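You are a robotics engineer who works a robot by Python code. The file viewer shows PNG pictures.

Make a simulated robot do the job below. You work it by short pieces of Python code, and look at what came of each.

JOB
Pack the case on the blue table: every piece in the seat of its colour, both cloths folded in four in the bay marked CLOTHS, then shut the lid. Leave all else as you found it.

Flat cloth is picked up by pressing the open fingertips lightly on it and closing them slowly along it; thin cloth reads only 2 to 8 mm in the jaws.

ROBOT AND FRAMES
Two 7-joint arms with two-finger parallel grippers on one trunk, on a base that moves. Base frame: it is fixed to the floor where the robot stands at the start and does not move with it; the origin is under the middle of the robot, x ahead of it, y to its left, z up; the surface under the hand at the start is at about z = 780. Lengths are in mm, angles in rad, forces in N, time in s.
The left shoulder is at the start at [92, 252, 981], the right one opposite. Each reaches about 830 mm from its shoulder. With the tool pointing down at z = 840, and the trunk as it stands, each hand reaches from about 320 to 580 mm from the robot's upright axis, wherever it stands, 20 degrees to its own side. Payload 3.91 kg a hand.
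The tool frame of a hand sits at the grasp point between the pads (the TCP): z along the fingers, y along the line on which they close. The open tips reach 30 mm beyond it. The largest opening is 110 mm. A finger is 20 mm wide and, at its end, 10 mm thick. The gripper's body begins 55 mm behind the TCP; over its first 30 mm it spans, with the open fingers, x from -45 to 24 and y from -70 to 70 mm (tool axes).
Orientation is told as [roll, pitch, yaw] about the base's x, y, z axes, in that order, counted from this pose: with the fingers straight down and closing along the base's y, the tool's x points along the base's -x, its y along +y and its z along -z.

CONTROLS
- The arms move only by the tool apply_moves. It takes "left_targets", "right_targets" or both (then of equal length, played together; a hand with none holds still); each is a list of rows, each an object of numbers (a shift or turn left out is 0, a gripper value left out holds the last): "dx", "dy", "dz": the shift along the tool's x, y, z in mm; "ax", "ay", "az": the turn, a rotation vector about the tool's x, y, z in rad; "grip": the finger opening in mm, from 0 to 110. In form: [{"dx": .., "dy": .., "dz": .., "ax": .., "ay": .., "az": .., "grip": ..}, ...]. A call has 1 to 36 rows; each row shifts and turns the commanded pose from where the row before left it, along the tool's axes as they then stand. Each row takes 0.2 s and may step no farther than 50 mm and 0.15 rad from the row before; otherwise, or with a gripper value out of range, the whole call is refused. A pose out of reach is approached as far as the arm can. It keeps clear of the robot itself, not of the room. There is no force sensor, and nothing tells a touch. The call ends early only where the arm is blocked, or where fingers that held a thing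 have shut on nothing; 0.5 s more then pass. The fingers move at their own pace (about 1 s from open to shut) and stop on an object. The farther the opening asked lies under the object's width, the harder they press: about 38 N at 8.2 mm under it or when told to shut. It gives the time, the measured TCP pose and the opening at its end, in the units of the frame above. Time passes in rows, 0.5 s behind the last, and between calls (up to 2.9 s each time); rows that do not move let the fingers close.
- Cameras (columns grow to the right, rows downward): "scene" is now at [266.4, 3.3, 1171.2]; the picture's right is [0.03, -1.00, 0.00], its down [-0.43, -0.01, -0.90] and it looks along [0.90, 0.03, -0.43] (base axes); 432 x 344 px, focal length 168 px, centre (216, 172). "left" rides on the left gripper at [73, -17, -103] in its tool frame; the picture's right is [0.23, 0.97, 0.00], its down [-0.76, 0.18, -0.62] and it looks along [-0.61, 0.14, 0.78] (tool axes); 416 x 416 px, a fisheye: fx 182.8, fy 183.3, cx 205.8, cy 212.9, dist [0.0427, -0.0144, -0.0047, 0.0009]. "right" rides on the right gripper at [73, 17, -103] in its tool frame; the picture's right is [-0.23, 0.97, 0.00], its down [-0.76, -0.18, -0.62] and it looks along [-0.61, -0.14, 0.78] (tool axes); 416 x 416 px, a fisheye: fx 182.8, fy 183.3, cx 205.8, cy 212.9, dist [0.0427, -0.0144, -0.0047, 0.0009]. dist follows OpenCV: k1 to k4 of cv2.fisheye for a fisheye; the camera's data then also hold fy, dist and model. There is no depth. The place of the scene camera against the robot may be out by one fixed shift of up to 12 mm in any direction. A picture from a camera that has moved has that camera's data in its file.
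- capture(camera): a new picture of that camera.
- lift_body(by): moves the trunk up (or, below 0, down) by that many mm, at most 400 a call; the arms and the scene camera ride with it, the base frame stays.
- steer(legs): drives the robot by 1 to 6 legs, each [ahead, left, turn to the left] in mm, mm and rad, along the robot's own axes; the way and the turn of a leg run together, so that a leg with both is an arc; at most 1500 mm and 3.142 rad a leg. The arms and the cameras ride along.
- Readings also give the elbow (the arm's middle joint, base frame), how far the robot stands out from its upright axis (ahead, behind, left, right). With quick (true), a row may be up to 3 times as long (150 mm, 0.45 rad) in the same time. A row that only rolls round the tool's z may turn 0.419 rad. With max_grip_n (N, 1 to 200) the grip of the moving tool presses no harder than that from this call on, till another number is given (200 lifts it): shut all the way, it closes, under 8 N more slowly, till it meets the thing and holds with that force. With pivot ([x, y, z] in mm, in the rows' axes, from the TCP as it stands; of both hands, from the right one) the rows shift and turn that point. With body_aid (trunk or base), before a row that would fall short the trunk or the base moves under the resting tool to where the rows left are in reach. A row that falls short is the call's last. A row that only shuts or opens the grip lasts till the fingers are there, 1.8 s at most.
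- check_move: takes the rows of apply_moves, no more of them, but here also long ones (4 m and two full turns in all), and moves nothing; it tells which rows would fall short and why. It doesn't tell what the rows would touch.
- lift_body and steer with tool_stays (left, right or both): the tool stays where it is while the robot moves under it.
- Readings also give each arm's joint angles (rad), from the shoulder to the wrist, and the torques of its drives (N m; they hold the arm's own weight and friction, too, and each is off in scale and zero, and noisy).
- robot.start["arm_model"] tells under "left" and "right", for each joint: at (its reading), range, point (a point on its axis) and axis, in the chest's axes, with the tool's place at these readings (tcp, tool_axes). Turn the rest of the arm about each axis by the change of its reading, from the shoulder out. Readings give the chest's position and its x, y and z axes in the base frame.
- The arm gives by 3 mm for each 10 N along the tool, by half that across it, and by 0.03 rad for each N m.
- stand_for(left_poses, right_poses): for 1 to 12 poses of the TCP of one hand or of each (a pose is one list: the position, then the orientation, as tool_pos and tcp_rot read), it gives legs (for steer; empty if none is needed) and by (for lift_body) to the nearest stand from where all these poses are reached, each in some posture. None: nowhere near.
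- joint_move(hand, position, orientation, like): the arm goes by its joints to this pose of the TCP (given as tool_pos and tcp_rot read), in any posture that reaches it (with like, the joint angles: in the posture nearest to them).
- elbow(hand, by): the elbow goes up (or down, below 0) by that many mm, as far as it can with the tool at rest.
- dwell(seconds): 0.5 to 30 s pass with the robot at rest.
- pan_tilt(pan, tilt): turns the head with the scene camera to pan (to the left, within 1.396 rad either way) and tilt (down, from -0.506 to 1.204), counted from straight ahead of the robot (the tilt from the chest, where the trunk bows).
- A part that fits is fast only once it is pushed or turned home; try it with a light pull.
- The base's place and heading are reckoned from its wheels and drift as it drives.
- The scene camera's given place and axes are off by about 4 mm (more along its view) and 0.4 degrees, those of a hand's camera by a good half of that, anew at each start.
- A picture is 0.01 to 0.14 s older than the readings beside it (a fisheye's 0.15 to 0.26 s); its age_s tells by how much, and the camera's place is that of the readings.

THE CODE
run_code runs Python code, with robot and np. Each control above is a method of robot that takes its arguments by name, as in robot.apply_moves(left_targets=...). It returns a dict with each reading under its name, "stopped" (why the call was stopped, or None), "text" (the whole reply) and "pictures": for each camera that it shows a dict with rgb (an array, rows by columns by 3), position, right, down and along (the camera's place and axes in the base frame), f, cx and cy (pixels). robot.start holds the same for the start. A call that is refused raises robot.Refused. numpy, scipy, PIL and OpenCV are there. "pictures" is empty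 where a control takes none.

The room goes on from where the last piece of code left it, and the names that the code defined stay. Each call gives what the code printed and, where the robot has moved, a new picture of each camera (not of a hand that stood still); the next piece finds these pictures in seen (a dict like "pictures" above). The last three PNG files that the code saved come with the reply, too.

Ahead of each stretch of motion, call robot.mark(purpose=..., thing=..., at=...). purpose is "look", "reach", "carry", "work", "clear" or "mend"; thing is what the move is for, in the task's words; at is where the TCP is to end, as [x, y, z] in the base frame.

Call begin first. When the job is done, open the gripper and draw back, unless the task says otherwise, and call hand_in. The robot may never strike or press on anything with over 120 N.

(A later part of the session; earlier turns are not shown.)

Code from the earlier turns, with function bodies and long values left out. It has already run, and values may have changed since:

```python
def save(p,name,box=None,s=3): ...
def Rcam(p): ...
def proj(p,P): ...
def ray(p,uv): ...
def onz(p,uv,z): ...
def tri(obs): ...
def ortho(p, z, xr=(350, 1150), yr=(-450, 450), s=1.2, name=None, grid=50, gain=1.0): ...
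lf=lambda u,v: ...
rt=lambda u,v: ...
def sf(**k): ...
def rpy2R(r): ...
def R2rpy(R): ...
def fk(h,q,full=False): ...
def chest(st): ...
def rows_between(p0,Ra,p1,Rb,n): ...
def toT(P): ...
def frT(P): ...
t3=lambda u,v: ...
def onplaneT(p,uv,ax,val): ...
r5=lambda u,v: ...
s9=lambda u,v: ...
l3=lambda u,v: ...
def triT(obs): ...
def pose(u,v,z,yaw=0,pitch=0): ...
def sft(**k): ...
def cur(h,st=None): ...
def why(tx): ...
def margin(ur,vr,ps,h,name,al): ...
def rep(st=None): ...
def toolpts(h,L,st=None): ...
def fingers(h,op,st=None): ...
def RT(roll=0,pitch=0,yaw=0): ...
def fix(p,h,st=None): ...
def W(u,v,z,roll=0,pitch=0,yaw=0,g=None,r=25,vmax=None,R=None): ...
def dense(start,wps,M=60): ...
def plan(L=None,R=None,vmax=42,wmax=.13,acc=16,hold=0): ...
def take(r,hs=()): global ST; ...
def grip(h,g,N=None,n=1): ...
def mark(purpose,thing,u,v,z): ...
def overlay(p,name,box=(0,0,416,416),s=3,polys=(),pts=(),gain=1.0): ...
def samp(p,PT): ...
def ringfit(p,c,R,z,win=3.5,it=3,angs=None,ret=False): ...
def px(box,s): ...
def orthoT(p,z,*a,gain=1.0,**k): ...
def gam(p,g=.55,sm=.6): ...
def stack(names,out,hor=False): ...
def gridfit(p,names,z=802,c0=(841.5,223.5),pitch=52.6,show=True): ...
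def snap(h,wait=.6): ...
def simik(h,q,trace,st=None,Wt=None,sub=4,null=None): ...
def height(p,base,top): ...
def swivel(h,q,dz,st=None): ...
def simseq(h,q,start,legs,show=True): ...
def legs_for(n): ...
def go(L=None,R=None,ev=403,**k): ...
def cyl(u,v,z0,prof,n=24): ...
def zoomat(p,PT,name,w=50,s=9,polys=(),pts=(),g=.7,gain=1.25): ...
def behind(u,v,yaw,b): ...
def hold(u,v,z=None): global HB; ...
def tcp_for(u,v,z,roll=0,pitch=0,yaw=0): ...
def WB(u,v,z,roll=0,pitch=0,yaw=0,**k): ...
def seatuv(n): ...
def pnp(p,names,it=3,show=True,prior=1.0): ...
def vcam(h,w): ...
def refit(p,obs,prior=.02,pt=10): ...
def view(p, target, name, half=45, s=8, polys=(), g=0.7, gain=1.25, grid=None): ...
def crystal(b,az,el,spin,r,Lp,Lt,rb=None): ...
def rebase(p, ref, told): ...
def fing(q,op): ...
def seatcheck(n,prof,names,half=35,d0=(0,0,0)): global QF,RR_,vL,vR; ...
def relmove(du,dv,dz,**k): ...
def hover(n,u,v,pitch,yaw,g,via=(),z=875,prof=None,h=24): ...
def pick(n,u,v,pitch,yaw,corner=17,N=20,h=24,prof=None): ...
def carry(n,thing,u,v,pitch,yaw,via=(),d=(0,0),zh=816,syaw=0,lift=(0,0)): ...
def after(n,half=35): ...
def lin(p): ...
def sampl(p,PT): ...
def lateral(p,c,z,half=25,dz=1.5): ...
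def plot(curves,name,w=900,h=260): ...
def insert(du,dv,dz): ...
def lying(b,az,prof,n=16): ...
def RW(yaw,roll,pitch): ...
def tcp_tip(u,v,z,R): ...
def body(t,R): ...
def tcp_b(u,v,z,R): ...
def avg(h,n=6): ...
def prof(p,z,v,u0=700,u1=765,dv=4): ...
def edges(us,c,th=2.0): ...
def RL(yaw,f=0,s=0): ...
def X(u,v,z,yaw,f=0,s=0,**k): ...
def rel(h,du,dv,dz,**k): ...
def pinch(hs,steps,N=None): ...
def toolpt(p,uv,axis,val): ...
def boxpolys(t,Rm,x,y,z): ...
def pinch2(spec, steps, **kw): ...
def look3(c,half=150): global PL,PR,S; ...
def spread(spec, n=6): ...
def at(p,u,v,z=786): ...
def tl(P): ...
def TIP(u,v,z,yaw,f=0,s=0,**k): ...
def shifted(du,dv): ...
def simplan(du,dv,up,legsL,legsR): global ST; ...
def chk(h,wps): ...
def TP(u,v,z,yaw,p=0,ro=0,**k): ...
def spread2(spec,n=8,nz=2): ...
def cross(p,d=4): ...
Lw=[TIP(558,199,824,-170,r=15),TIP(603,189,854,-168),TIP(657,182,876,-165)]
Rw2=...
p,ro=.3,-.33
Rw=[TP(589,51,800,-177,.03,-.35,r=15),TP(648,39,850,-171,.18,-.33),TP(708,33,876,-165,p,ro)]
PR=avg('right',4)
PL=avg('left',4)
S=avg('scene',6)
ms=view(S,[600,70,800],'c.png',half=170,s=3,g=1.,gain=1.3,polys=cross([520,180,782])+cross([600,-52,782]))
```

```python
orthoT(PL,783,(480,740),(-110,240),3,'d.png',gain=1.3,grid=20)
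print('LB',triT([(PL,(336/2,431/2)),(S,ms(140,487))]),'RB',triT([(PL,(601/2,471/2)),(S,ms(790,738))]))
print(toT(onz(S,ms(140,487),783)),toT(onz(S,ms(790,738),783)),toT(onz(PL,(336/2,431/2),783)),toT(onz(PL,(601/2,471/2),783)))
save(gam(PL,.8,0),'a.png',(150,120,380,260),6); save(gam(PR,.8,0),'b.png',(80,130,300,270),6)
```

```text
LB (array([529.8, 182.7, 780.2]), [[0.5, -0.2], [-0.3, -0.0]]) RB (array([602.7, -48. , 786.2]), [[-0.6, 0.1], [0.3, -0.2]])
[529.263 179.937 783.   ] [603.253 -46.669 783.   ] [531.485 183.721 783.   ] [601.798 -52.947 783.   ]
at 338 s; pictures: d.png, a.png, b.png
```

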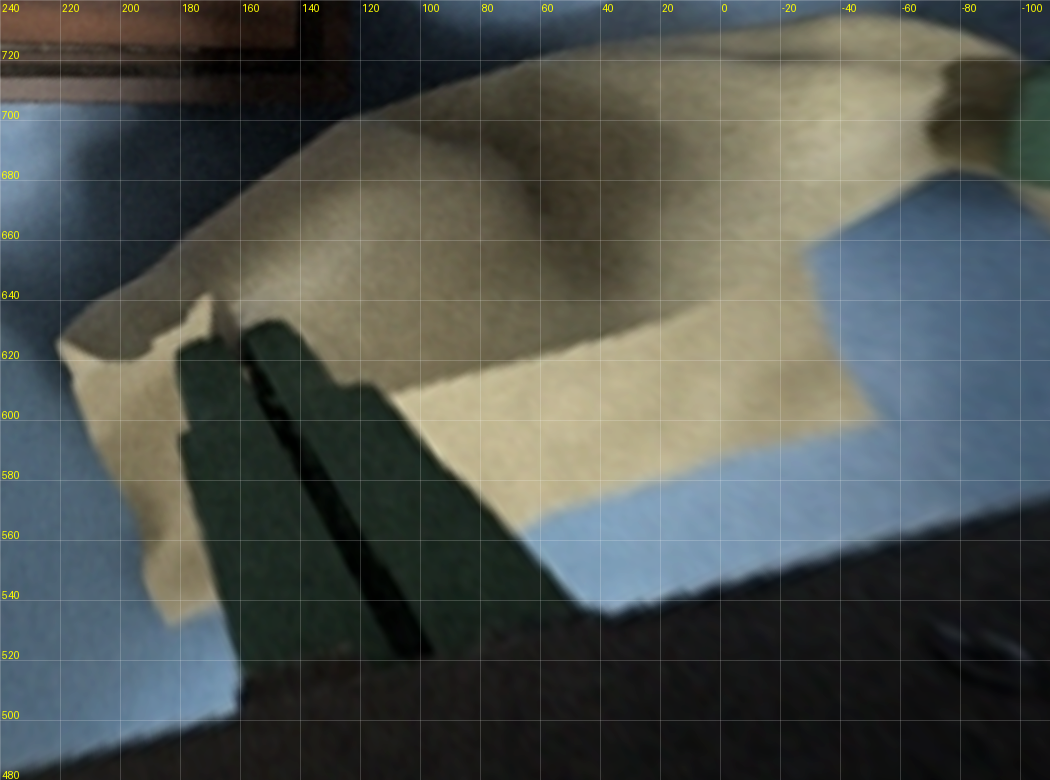

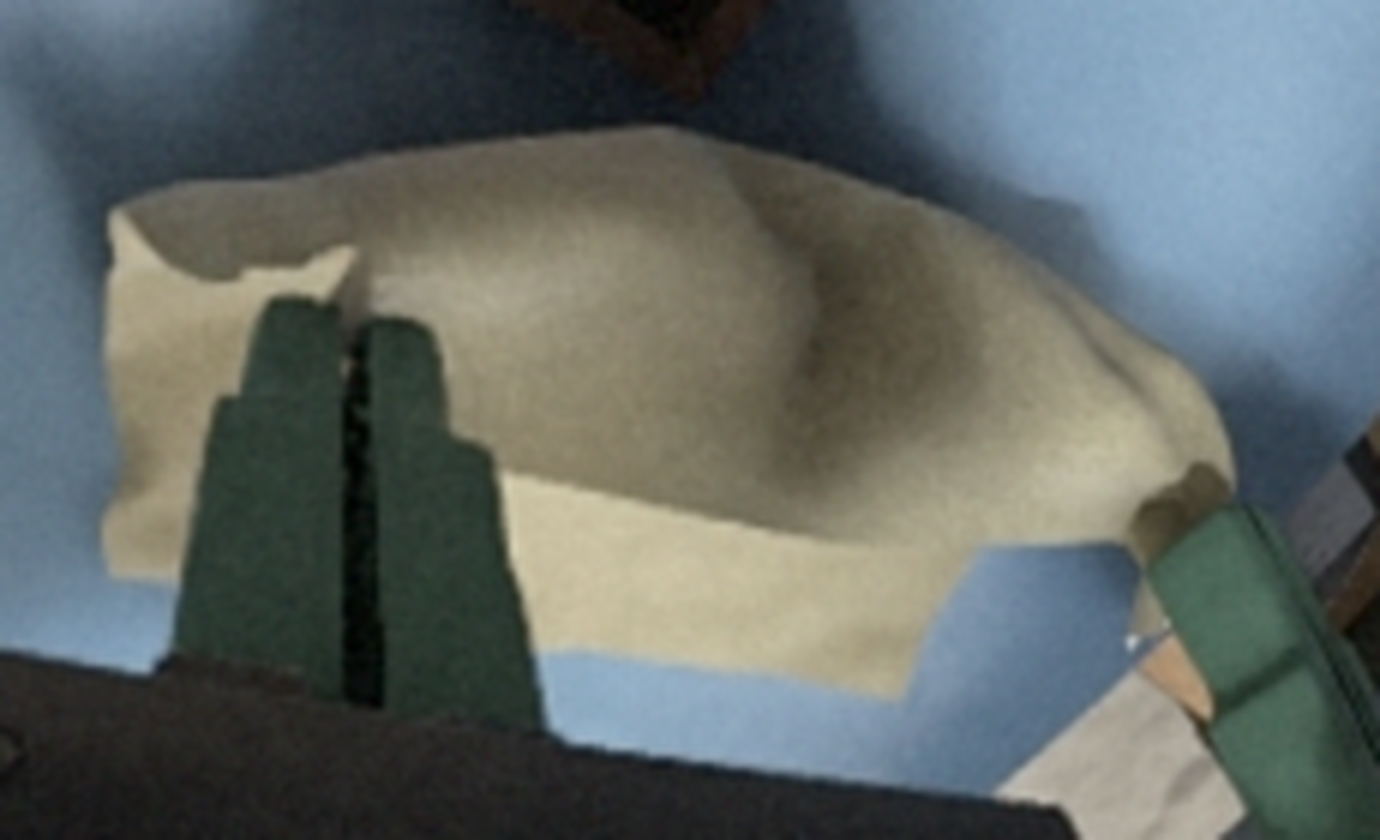

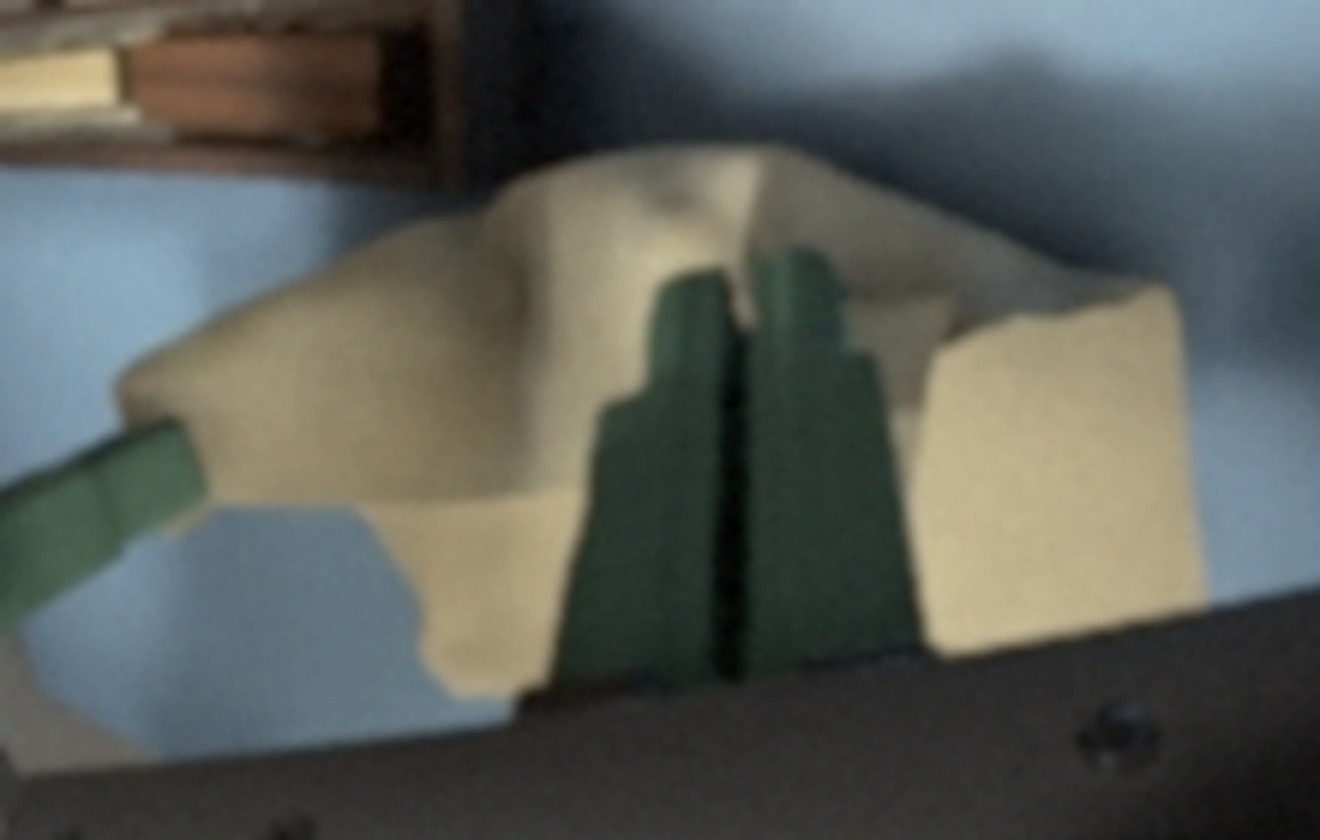

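```python
e=np.array([-.301,.953]); n=np.array([.953,.301]); LB=np.array([530.,182]); RB=np.array([603.,-49])
l0=LB-34*e+14*n+[2,0]; r0=RB+43*e+16*n
path=[(80,90),(40,62),(10,27),(0,10)]
Lw=[TIP(*(l0+a*n),783+h,-165) for a,h in path]
Rw=[TP(*(r0+a*n),781+h,-165,pp,ro) for (a,h),(pp,ro) in zip(path,[(.3,-.28),(.3,-.17),(.28,-.05),(.28,0)])]
print(l0,r0)
mark('mend','beige cloth',*l0,823)
go(L=Lw,R=Rw,hold=2,vmax=110)
PR=avg('right',4); PL=avg('left',4); S=avg('scene',6)
orthoT(PL,785,(480,740),(-110,240),3,'d.png',gain=1.3,grid=20); orthoT(PR,785,(480,740),(-110,240),3,'e.png',gain=1.3,grid=20)
ms=view(S,[600,70,800],'c.png',half=170,s=3,g=1.,gain=1.3,polys=cross([530,182,782])+cross([603,-49,782]))
```

```text
[555.576 153.812] [605.305  -3.205]
left 10 rows; T [553.9 152.7 821.5] err [-1.7 -1.1 -1.5] rpy [0.001 0.002 3.405] open 1.9 elbow [ 348.  374. 1074.] q [1.702, 1.293, -1.511, 2.183, 1.316, -1.388, -1.96]
right 10 rows; T [597.   -6.2 820.6] err [-0.3 -0.8  0.8] rpy [-0.004  0.279  3.403] open 1.9 elbow [ 531. -327. 1030.] q [1.799, -0.264, -1.648, 1.34, -2.096, 1.447, 1.377]
at 341 s; pictures: scene, right, left, d.png, e.png, c.png
```

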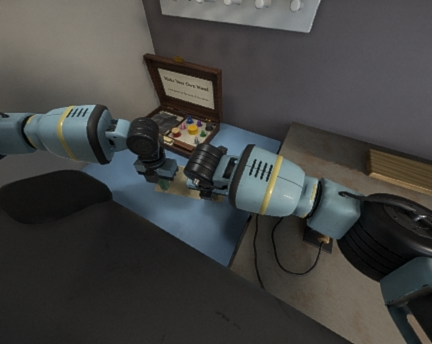

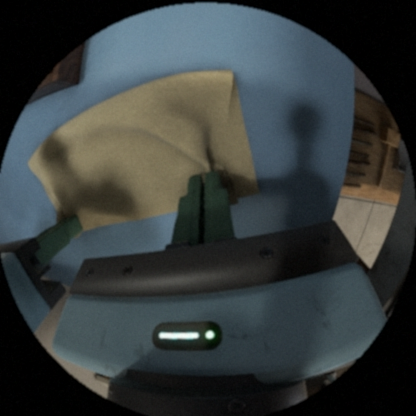

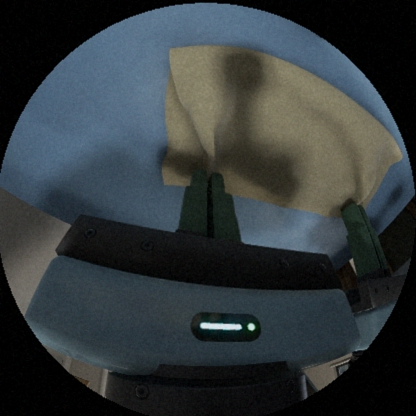

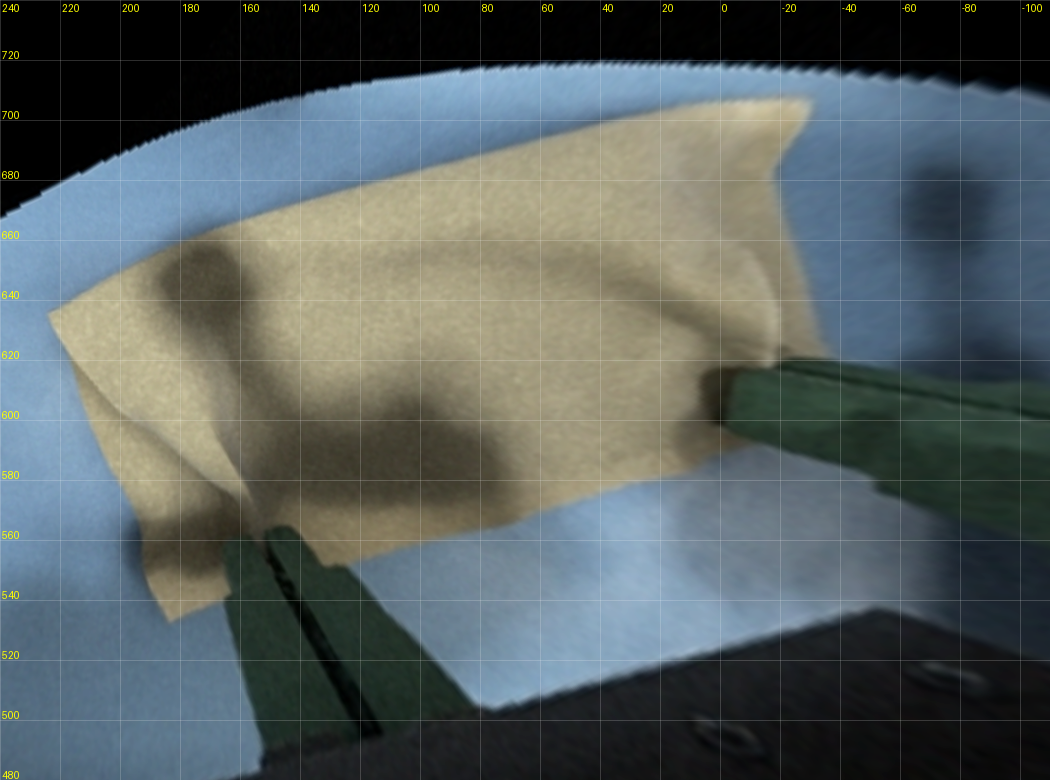

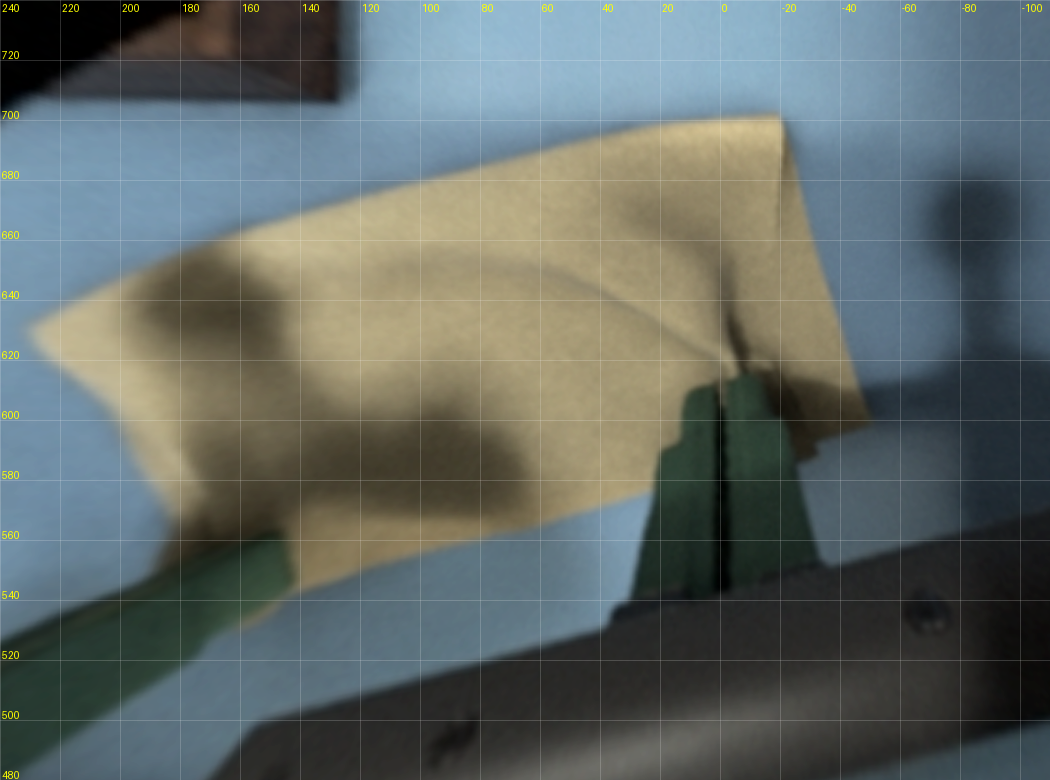

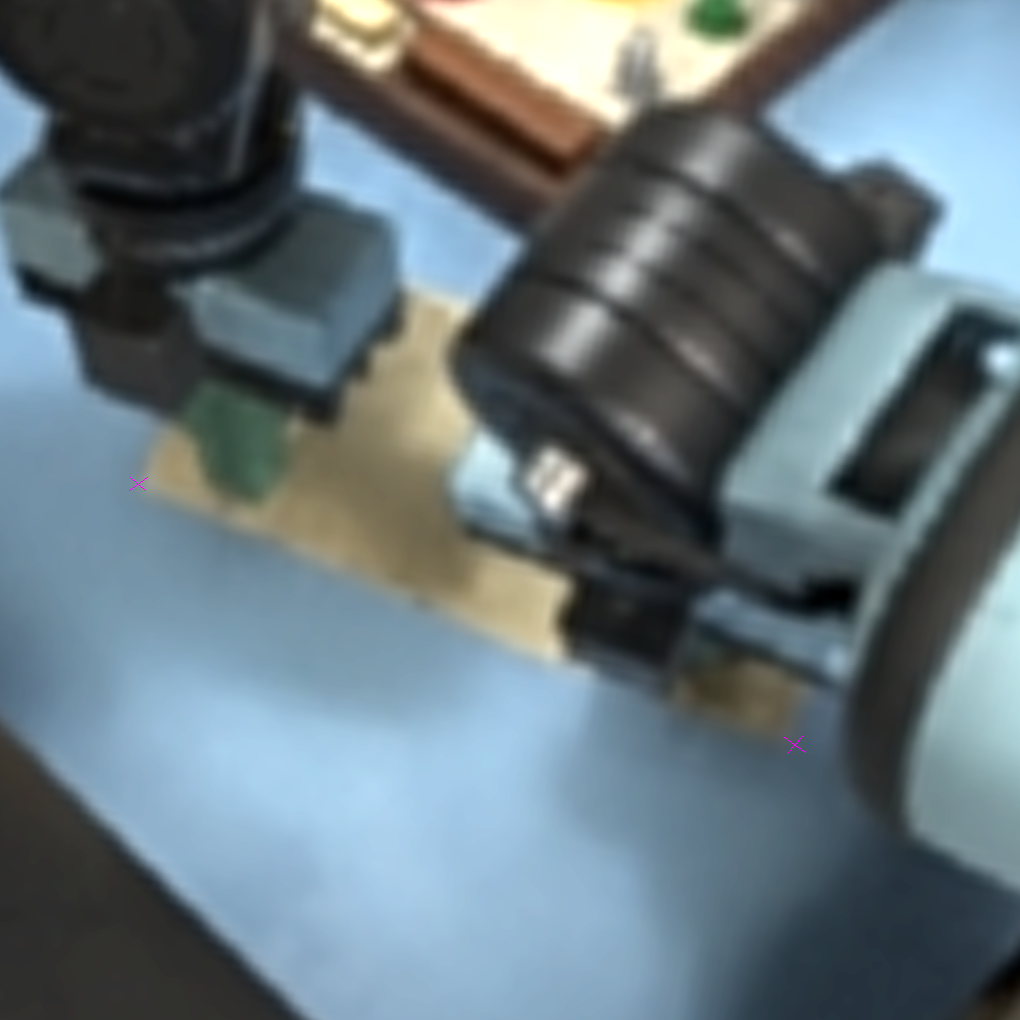

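```python
PL=avg('left',10); PR=avg('right',8)
save(gam(PL,.6,0),'a.png',(155,100,255,200),9)
mr=view(PR,[554,153,790],'d.png',half=35,s=11,g=.6,gain=1.4)
```

```text
at 341 s; pictures: a.png, d.png
```

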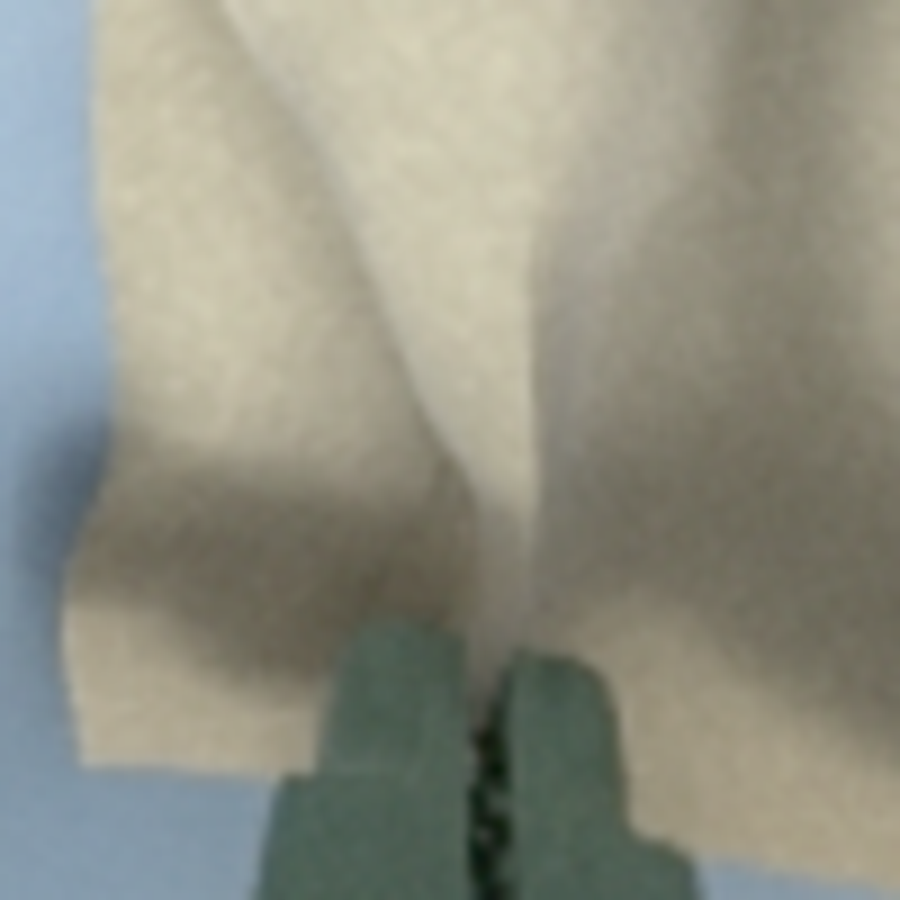

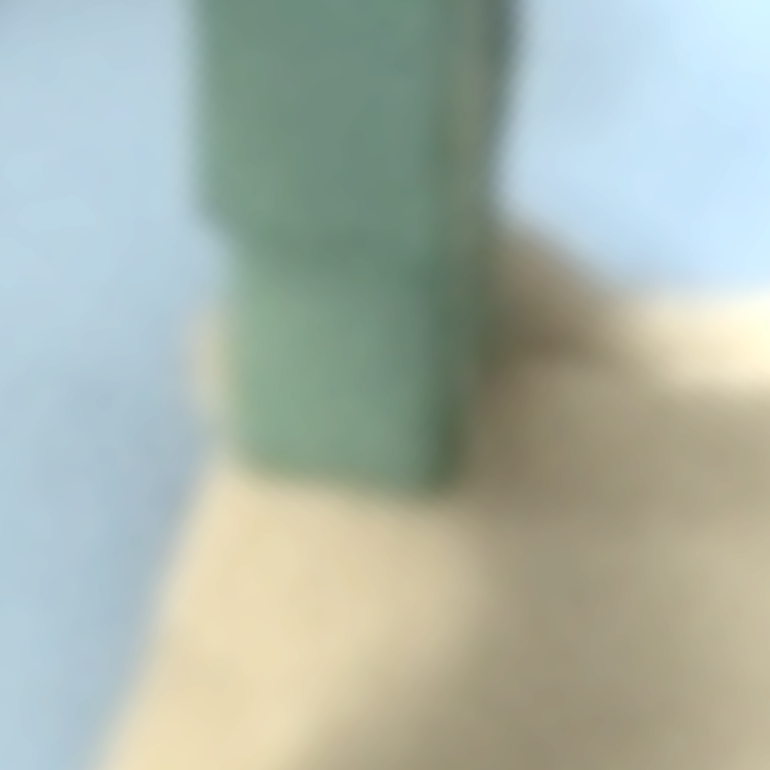

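```python
mark('work','beige cloth',549,170,830)
go(L=[rel('left',-.6,2,8)],R=[TP(*r0,779.6,-165,.28,0)],hold=0,vmax=50)
ey=np.array([-.259,.966,0])
spread({'left':(ey*17,2,36)},2)
PR=avg('right',4); PL=avg('left',6); S=avg('scene',4)
save(gam(PL,.6,0),'a.png',(130,80,290,240),6)
orthoT(PL,785,(480,740),(-110,240),3,'d.png',gain=1.3,grid=20)
mr=view(PR,[554,153,790],'e.png',half=45,s=9,g=.6,gain=1.4)
```

```text
left 2 rows; T [553.7 154.5 830. ] err [-1.3 -1.3 -1. ] rpy [0.001 0.004 3.403] open 1.9 elbow [ 346.  376. 1080.] q [1.74, 1.302, -1.534, 2.189, 1.335, -1.393, -1.965]
right 2 rows; T [597.2  -6.3 810.9] err [-0.1 -1.   2.5] rpy [-0.003  0.281  3.403] open 1.9 elbow [ 529. -327. 1026.] q [1.782, -0.265, -1.663, 1.325, -2.11, 1.428, 1.374]
left open 35.8 err [-2.3 -1.4 -1.2] None t 342.3
at 342 s; pictures: scene, right, left, a.png, d.png, e.png
```

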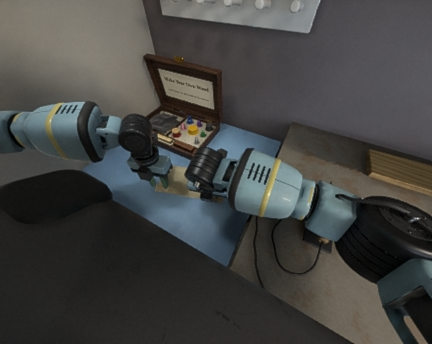

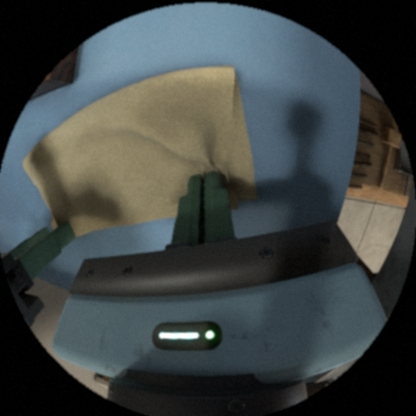

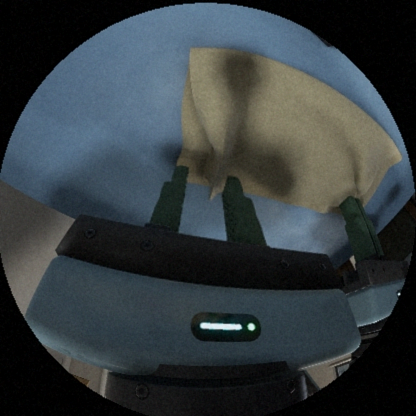

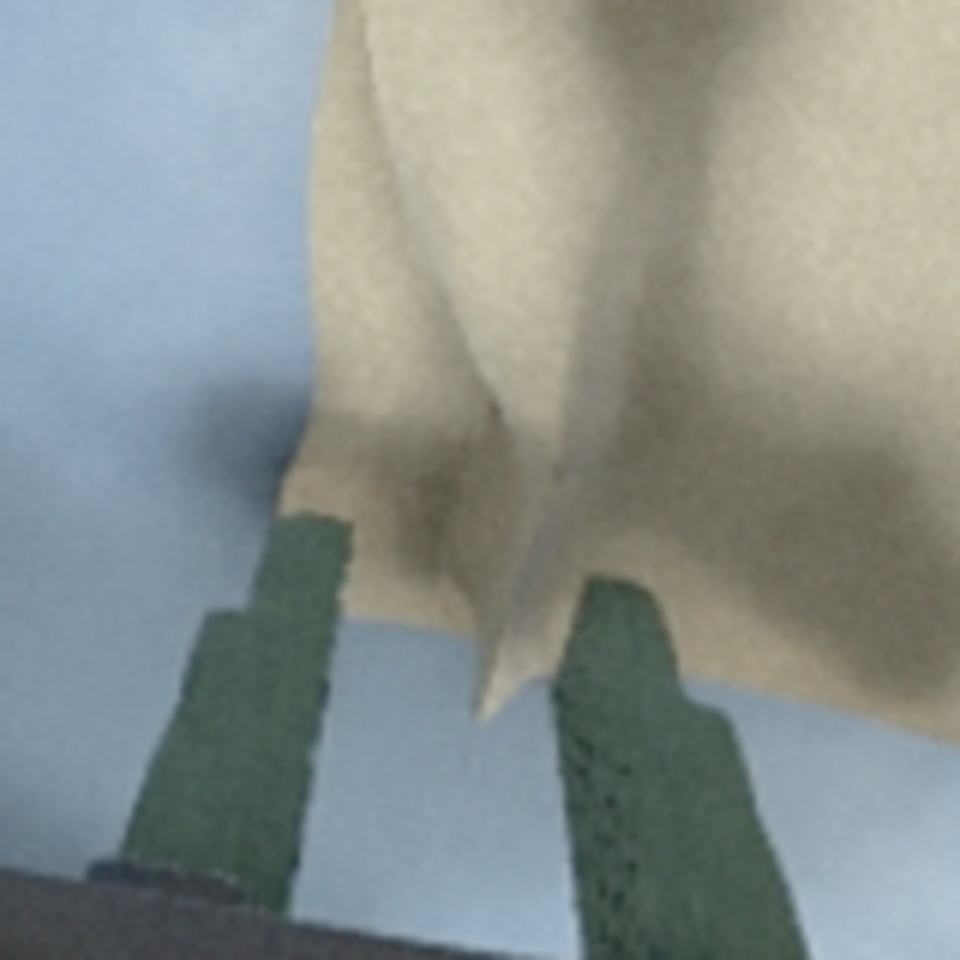

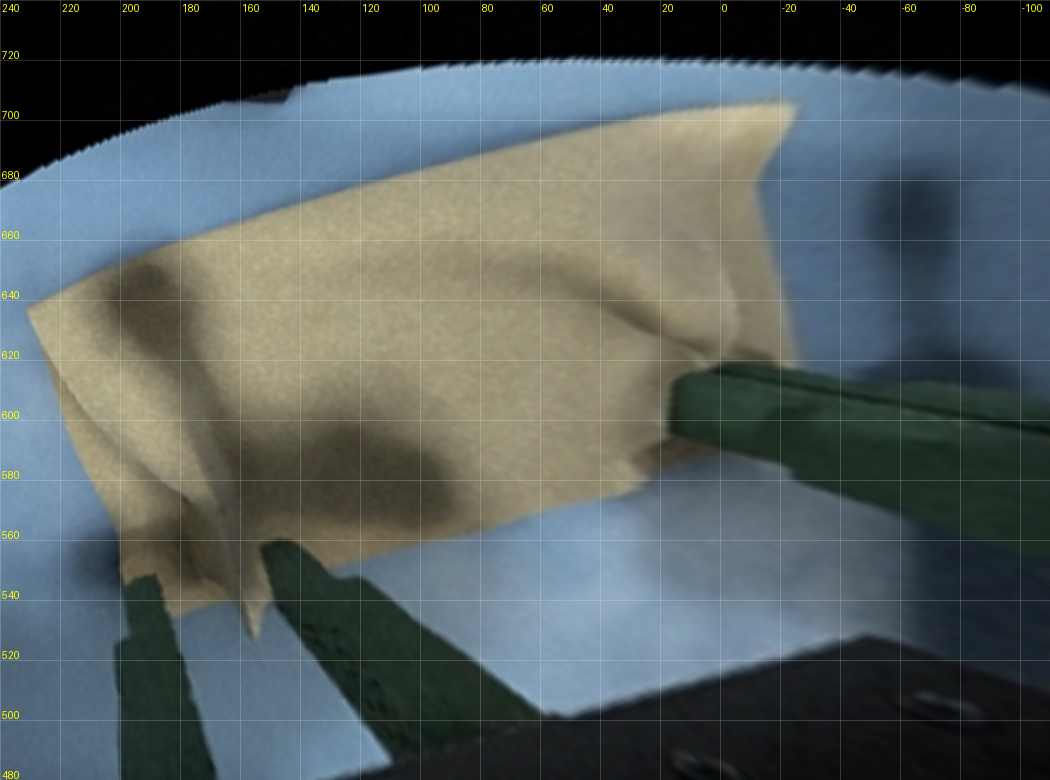

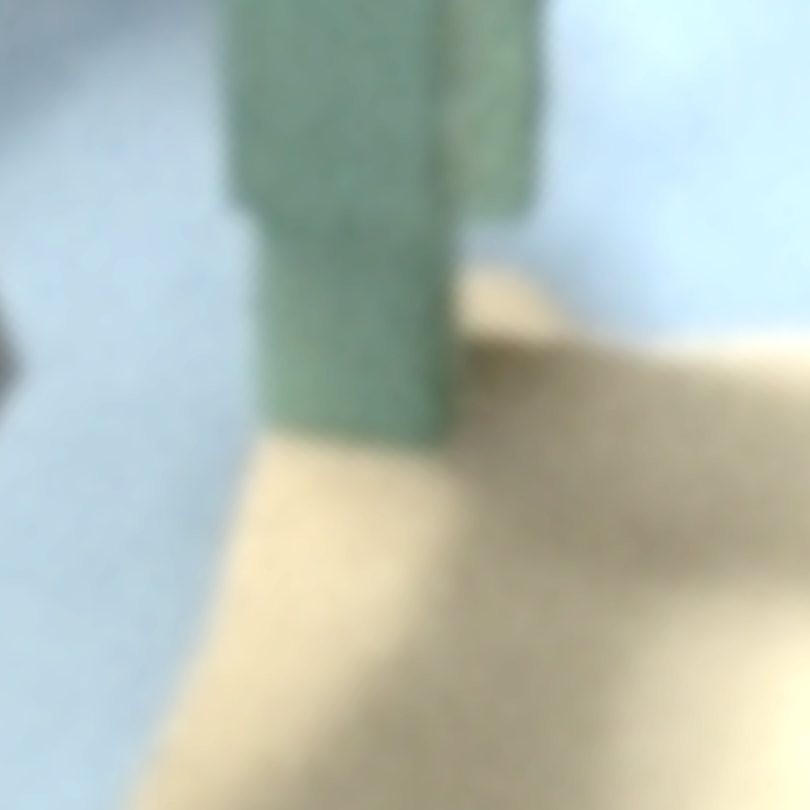

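```python
mark('work','beige cloth',600,-18,808)
spread2({'right':(-ey*12.5,-.3,2,27)},n=6)
PR=avg('right',6)
save(gam(PR,.6,0),'b.png',(130,80,290,240),6)
orthoT(PR,785,(480,740),(-110,240),3,'e.png',gain=1.3,grid=20)
```

```text
right open 26.2 T [600.3 -17.5 810.8] err [-0.3 -0.1  2.7] None t 343.9
at 344 s; pictures: scene, right, b.png, e.png
```

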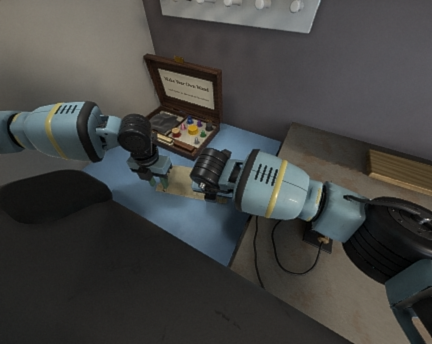

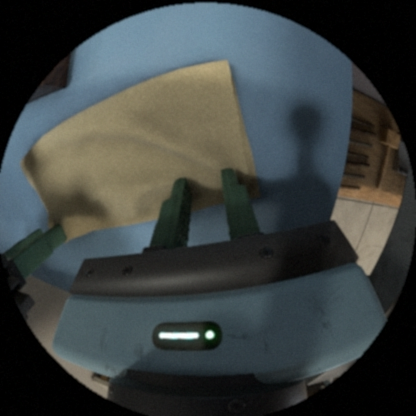

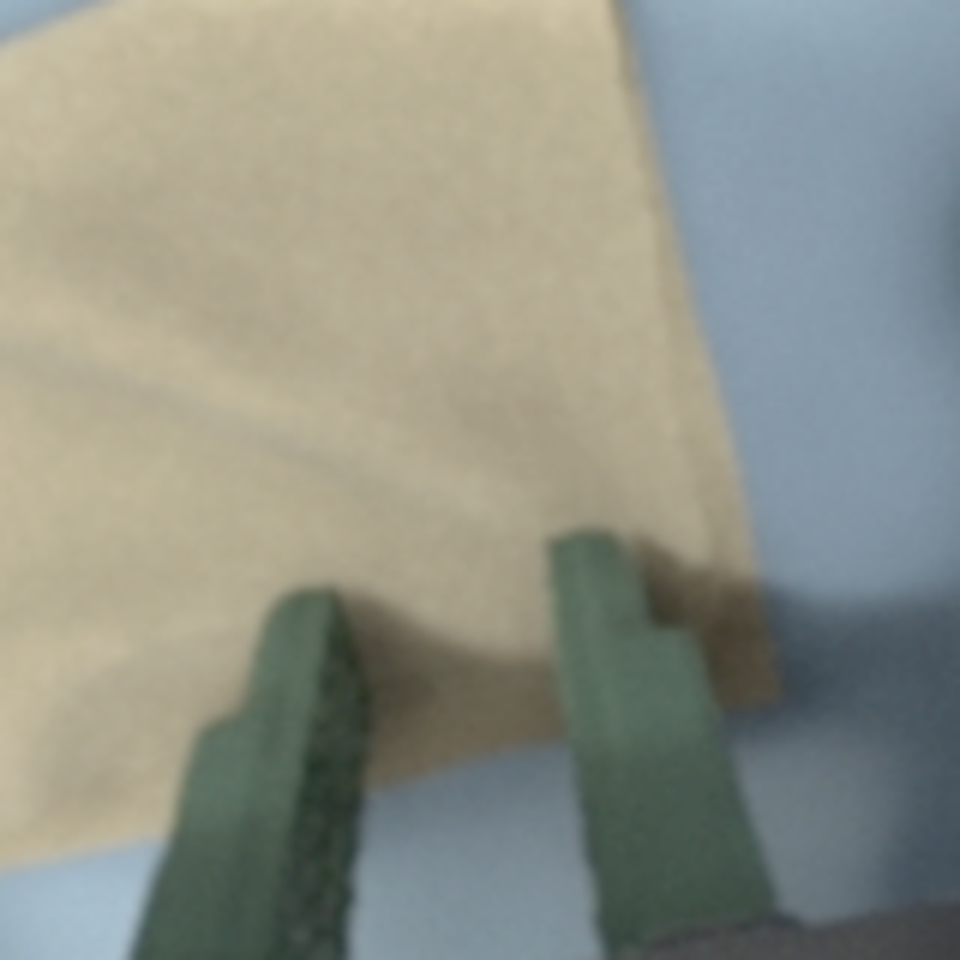

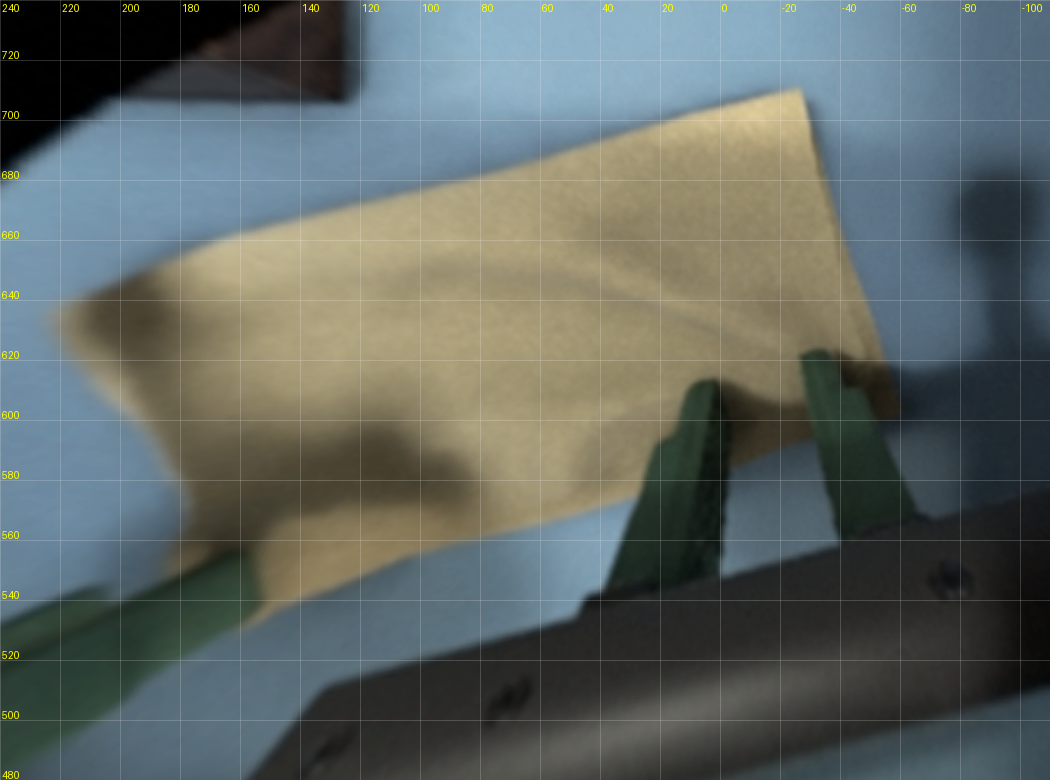

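```python
Rw=[TP(606,-20,812,-165,.28,0,r=15),X(580,-110,935,-150,.1,.03,g=40),X(515,-275,1030,-120,0,.05,g=40)]
Lw=[X(552,168,850,-165,r=12,g=40),X(590,125,872,-164,g=50),X(621,81,862,-163.5,g=56)]
go(L=Lw,R=Rw,dry=True)
mark('reach','beige cloth',621,81,811)
go(L=Lw,R=Rw,hold=2,vmax=220)
PL=avg('left',6); S=avg('scene',6)
orthoT(PL,785,(480,740),(-110,240),3,'d.png',gain=1.3,grid=20); orthoT(S,785,(480,740),(-110,240),3,'e.png',gain=1.3,grid=20)
```

```text
left elbow maxv 381.0 minz 1071.0 end [ 434.  326. 1071.] margin 0.33 j 4 [ 1.83  1.   -1.48  2.01  1.41 -1.53 -1.84]
right elbow maxv -340.0 minz 1031.0 end [ 532. -577. 1122.] margin 0.18 j 2 [ 2.05  0.5  -1.19  2.21 -1.37  1.83  0.68]
11 rows; every row is in reach
left 20 rows; T [619.2  80.7 860.3] err [-1.8 -0.3 -1.7] rpy [ 0.003  0.    -2.847] open 55.7 elbow [ 433.  327. 1071.] q [1.833, 1.005, -1.487, 2.018, 1.407, -1.517, -1.827]
right 20 rows; T [ 515.  -275.8 1030.3] err [-0.  -0.8  0.3] rpy [-0.022  0.043 -2.093] open 40.3 elbow [ 526. -587. 1155.] q [2.175, 0.531, -1.318, 2.208, -1.321, 1.71, 0.654]
at 348 s; pictures: scene, right, left, d.png, e.png
```

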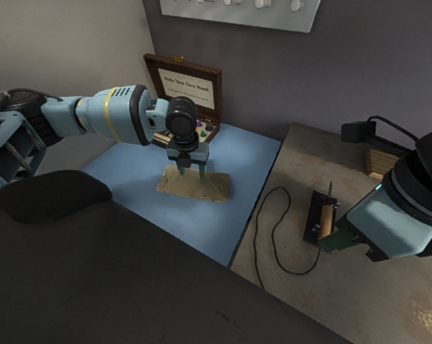

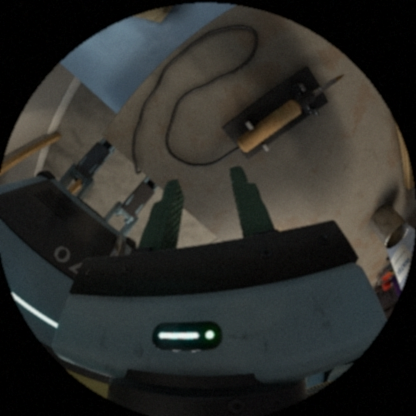

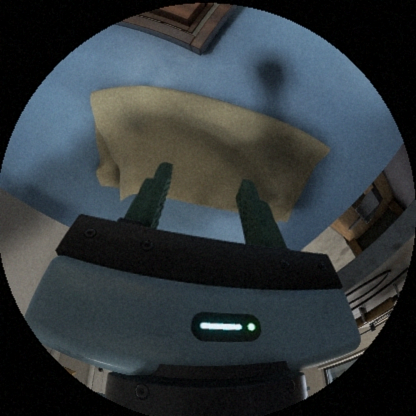

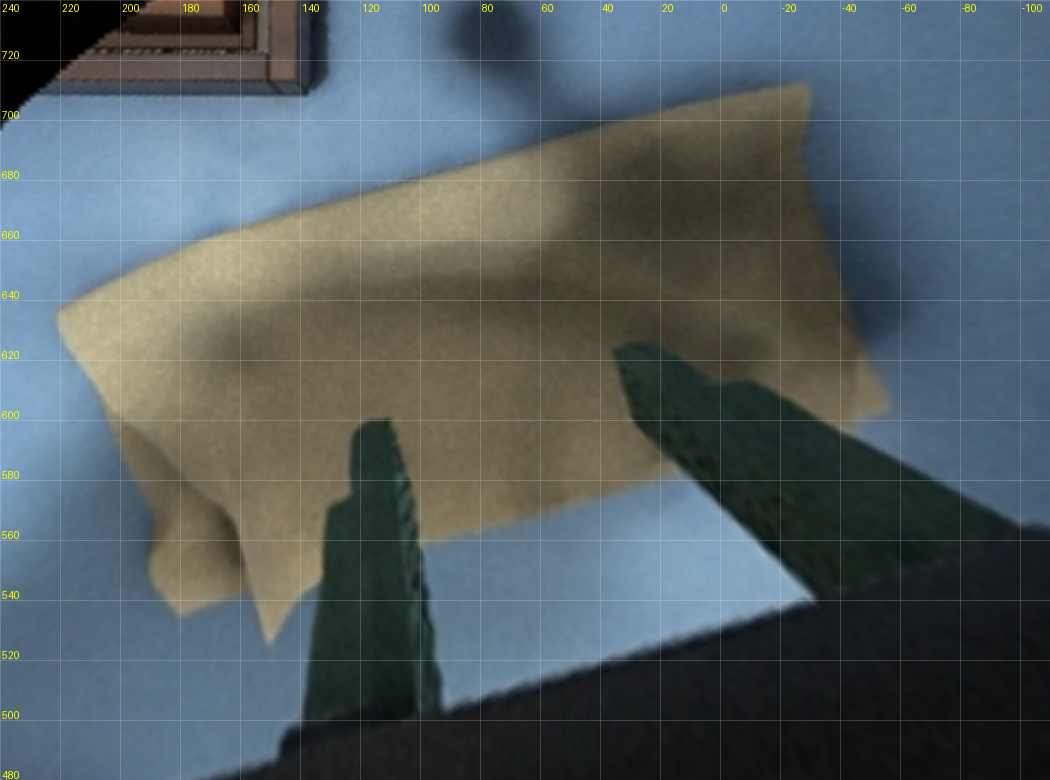

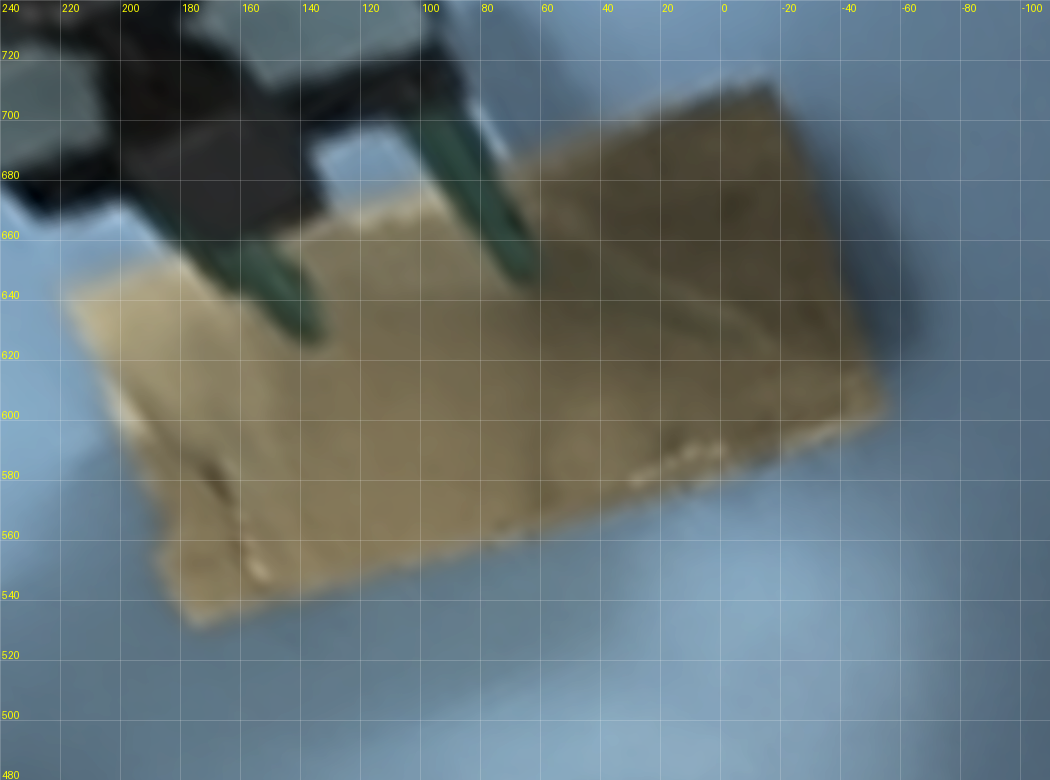

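```python
go(L=[X(622.5,80,826,-163.5,r=4),X(622.5,80,810.3,-163.5,vmax=35)],hold=0,vmax=120)
mark('work','beige cloth',622,80,811)
pinch2({'left':([0,0,.05],True)},[50,44,38,32,26,20,14,9,4,0])
PL=avg('left',4); S=avg('scene',4)
orthoT(PL,785,(480,740),(-110,240),3,'d.png',gain=1.3,grid=20); orthoT(S,785,(480,740),(-110,240),3,'e.png',gain=1.3,grid=20)
```

```text
left 3 rows; T [621.   79.2 813.9] err [-1.5 -0.8  3.6] rpy [ 0.002  0.005 -2.845] open 56.0 elbow [ 435.  321. 1050.] q [1.745, 0.977, -1.52, 1.967, 1.316, -1.438, -1.836]
left open 4.2 err [-0.5 -1.5  3.4] None t 356.3
at 356 s; pictures: scene, left, d.png, e.png
```

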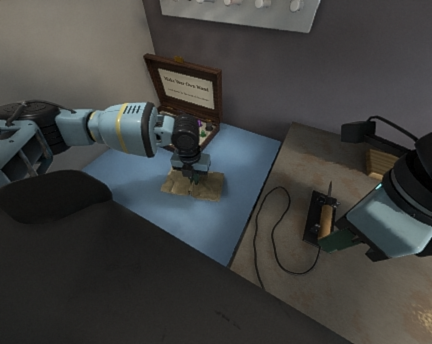

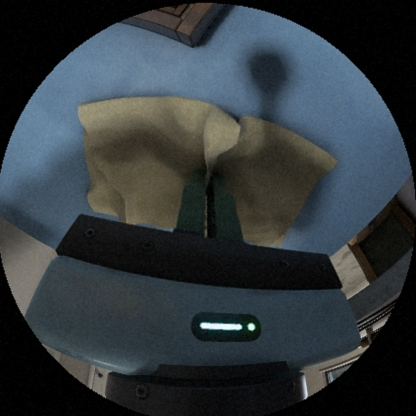

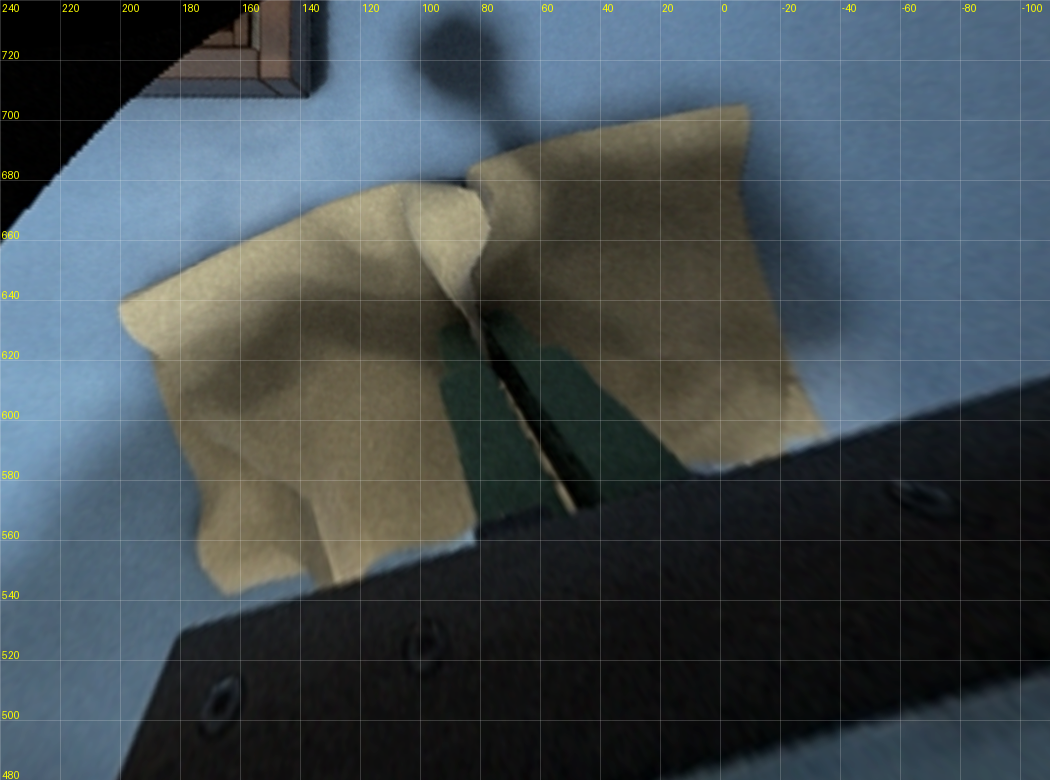

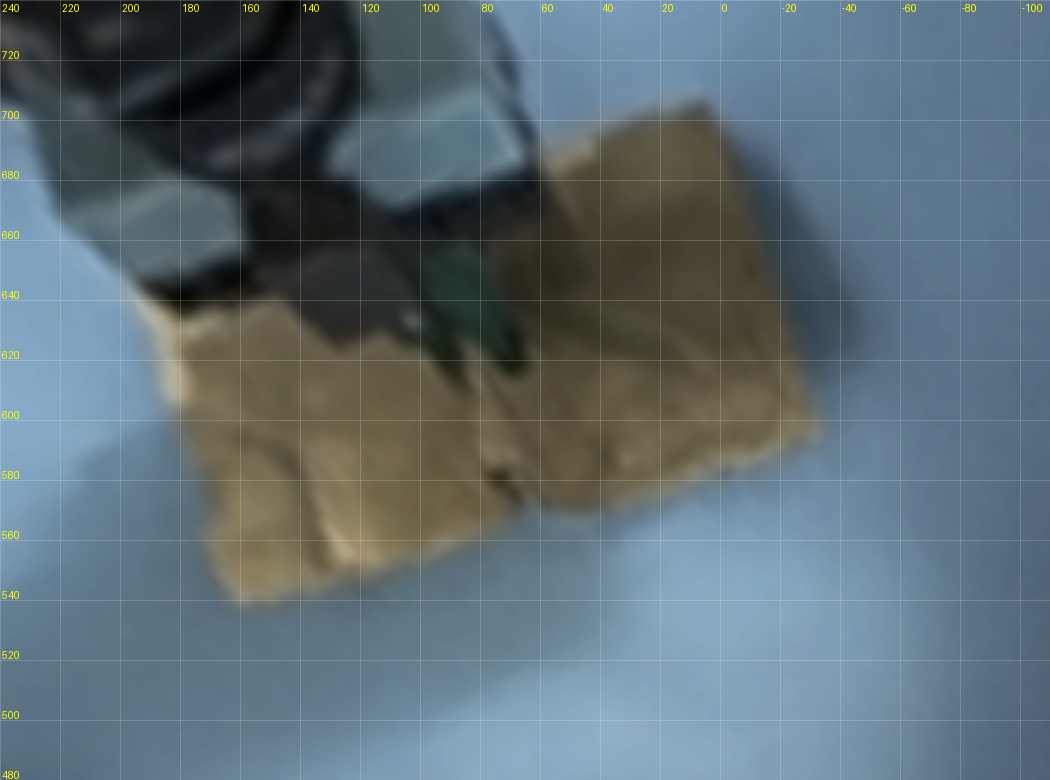

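```python
mark('carry','beige cloth',620,84,948)
go(L=[X(622,80,880,-163.5),X(620,84,948,-163.5)],hold=3,vmax=110)
PL=avg('left',4); S=avg('scene',8); PR=avg('right',4)
save(gam(PL,.7,0),'a.png',(60,60,360,300),3)
ms=view(S,[620,84,865],'c.png',half=110,s=4,g=.8,gain=1.4)
```

```text
left 9 rows; T [618.3  83.6 946.7] err [-1.7 -0.4 -1.3] rpy [-0.002  0.    -2.849] open 2.2 elbow [ 434.  329. 1105.] q [1.981, 1.016, -1.407, 2.037, 1.571, -1.674, -1.822]
at 359 s; pictures: scene, left, a.png, c.png
```

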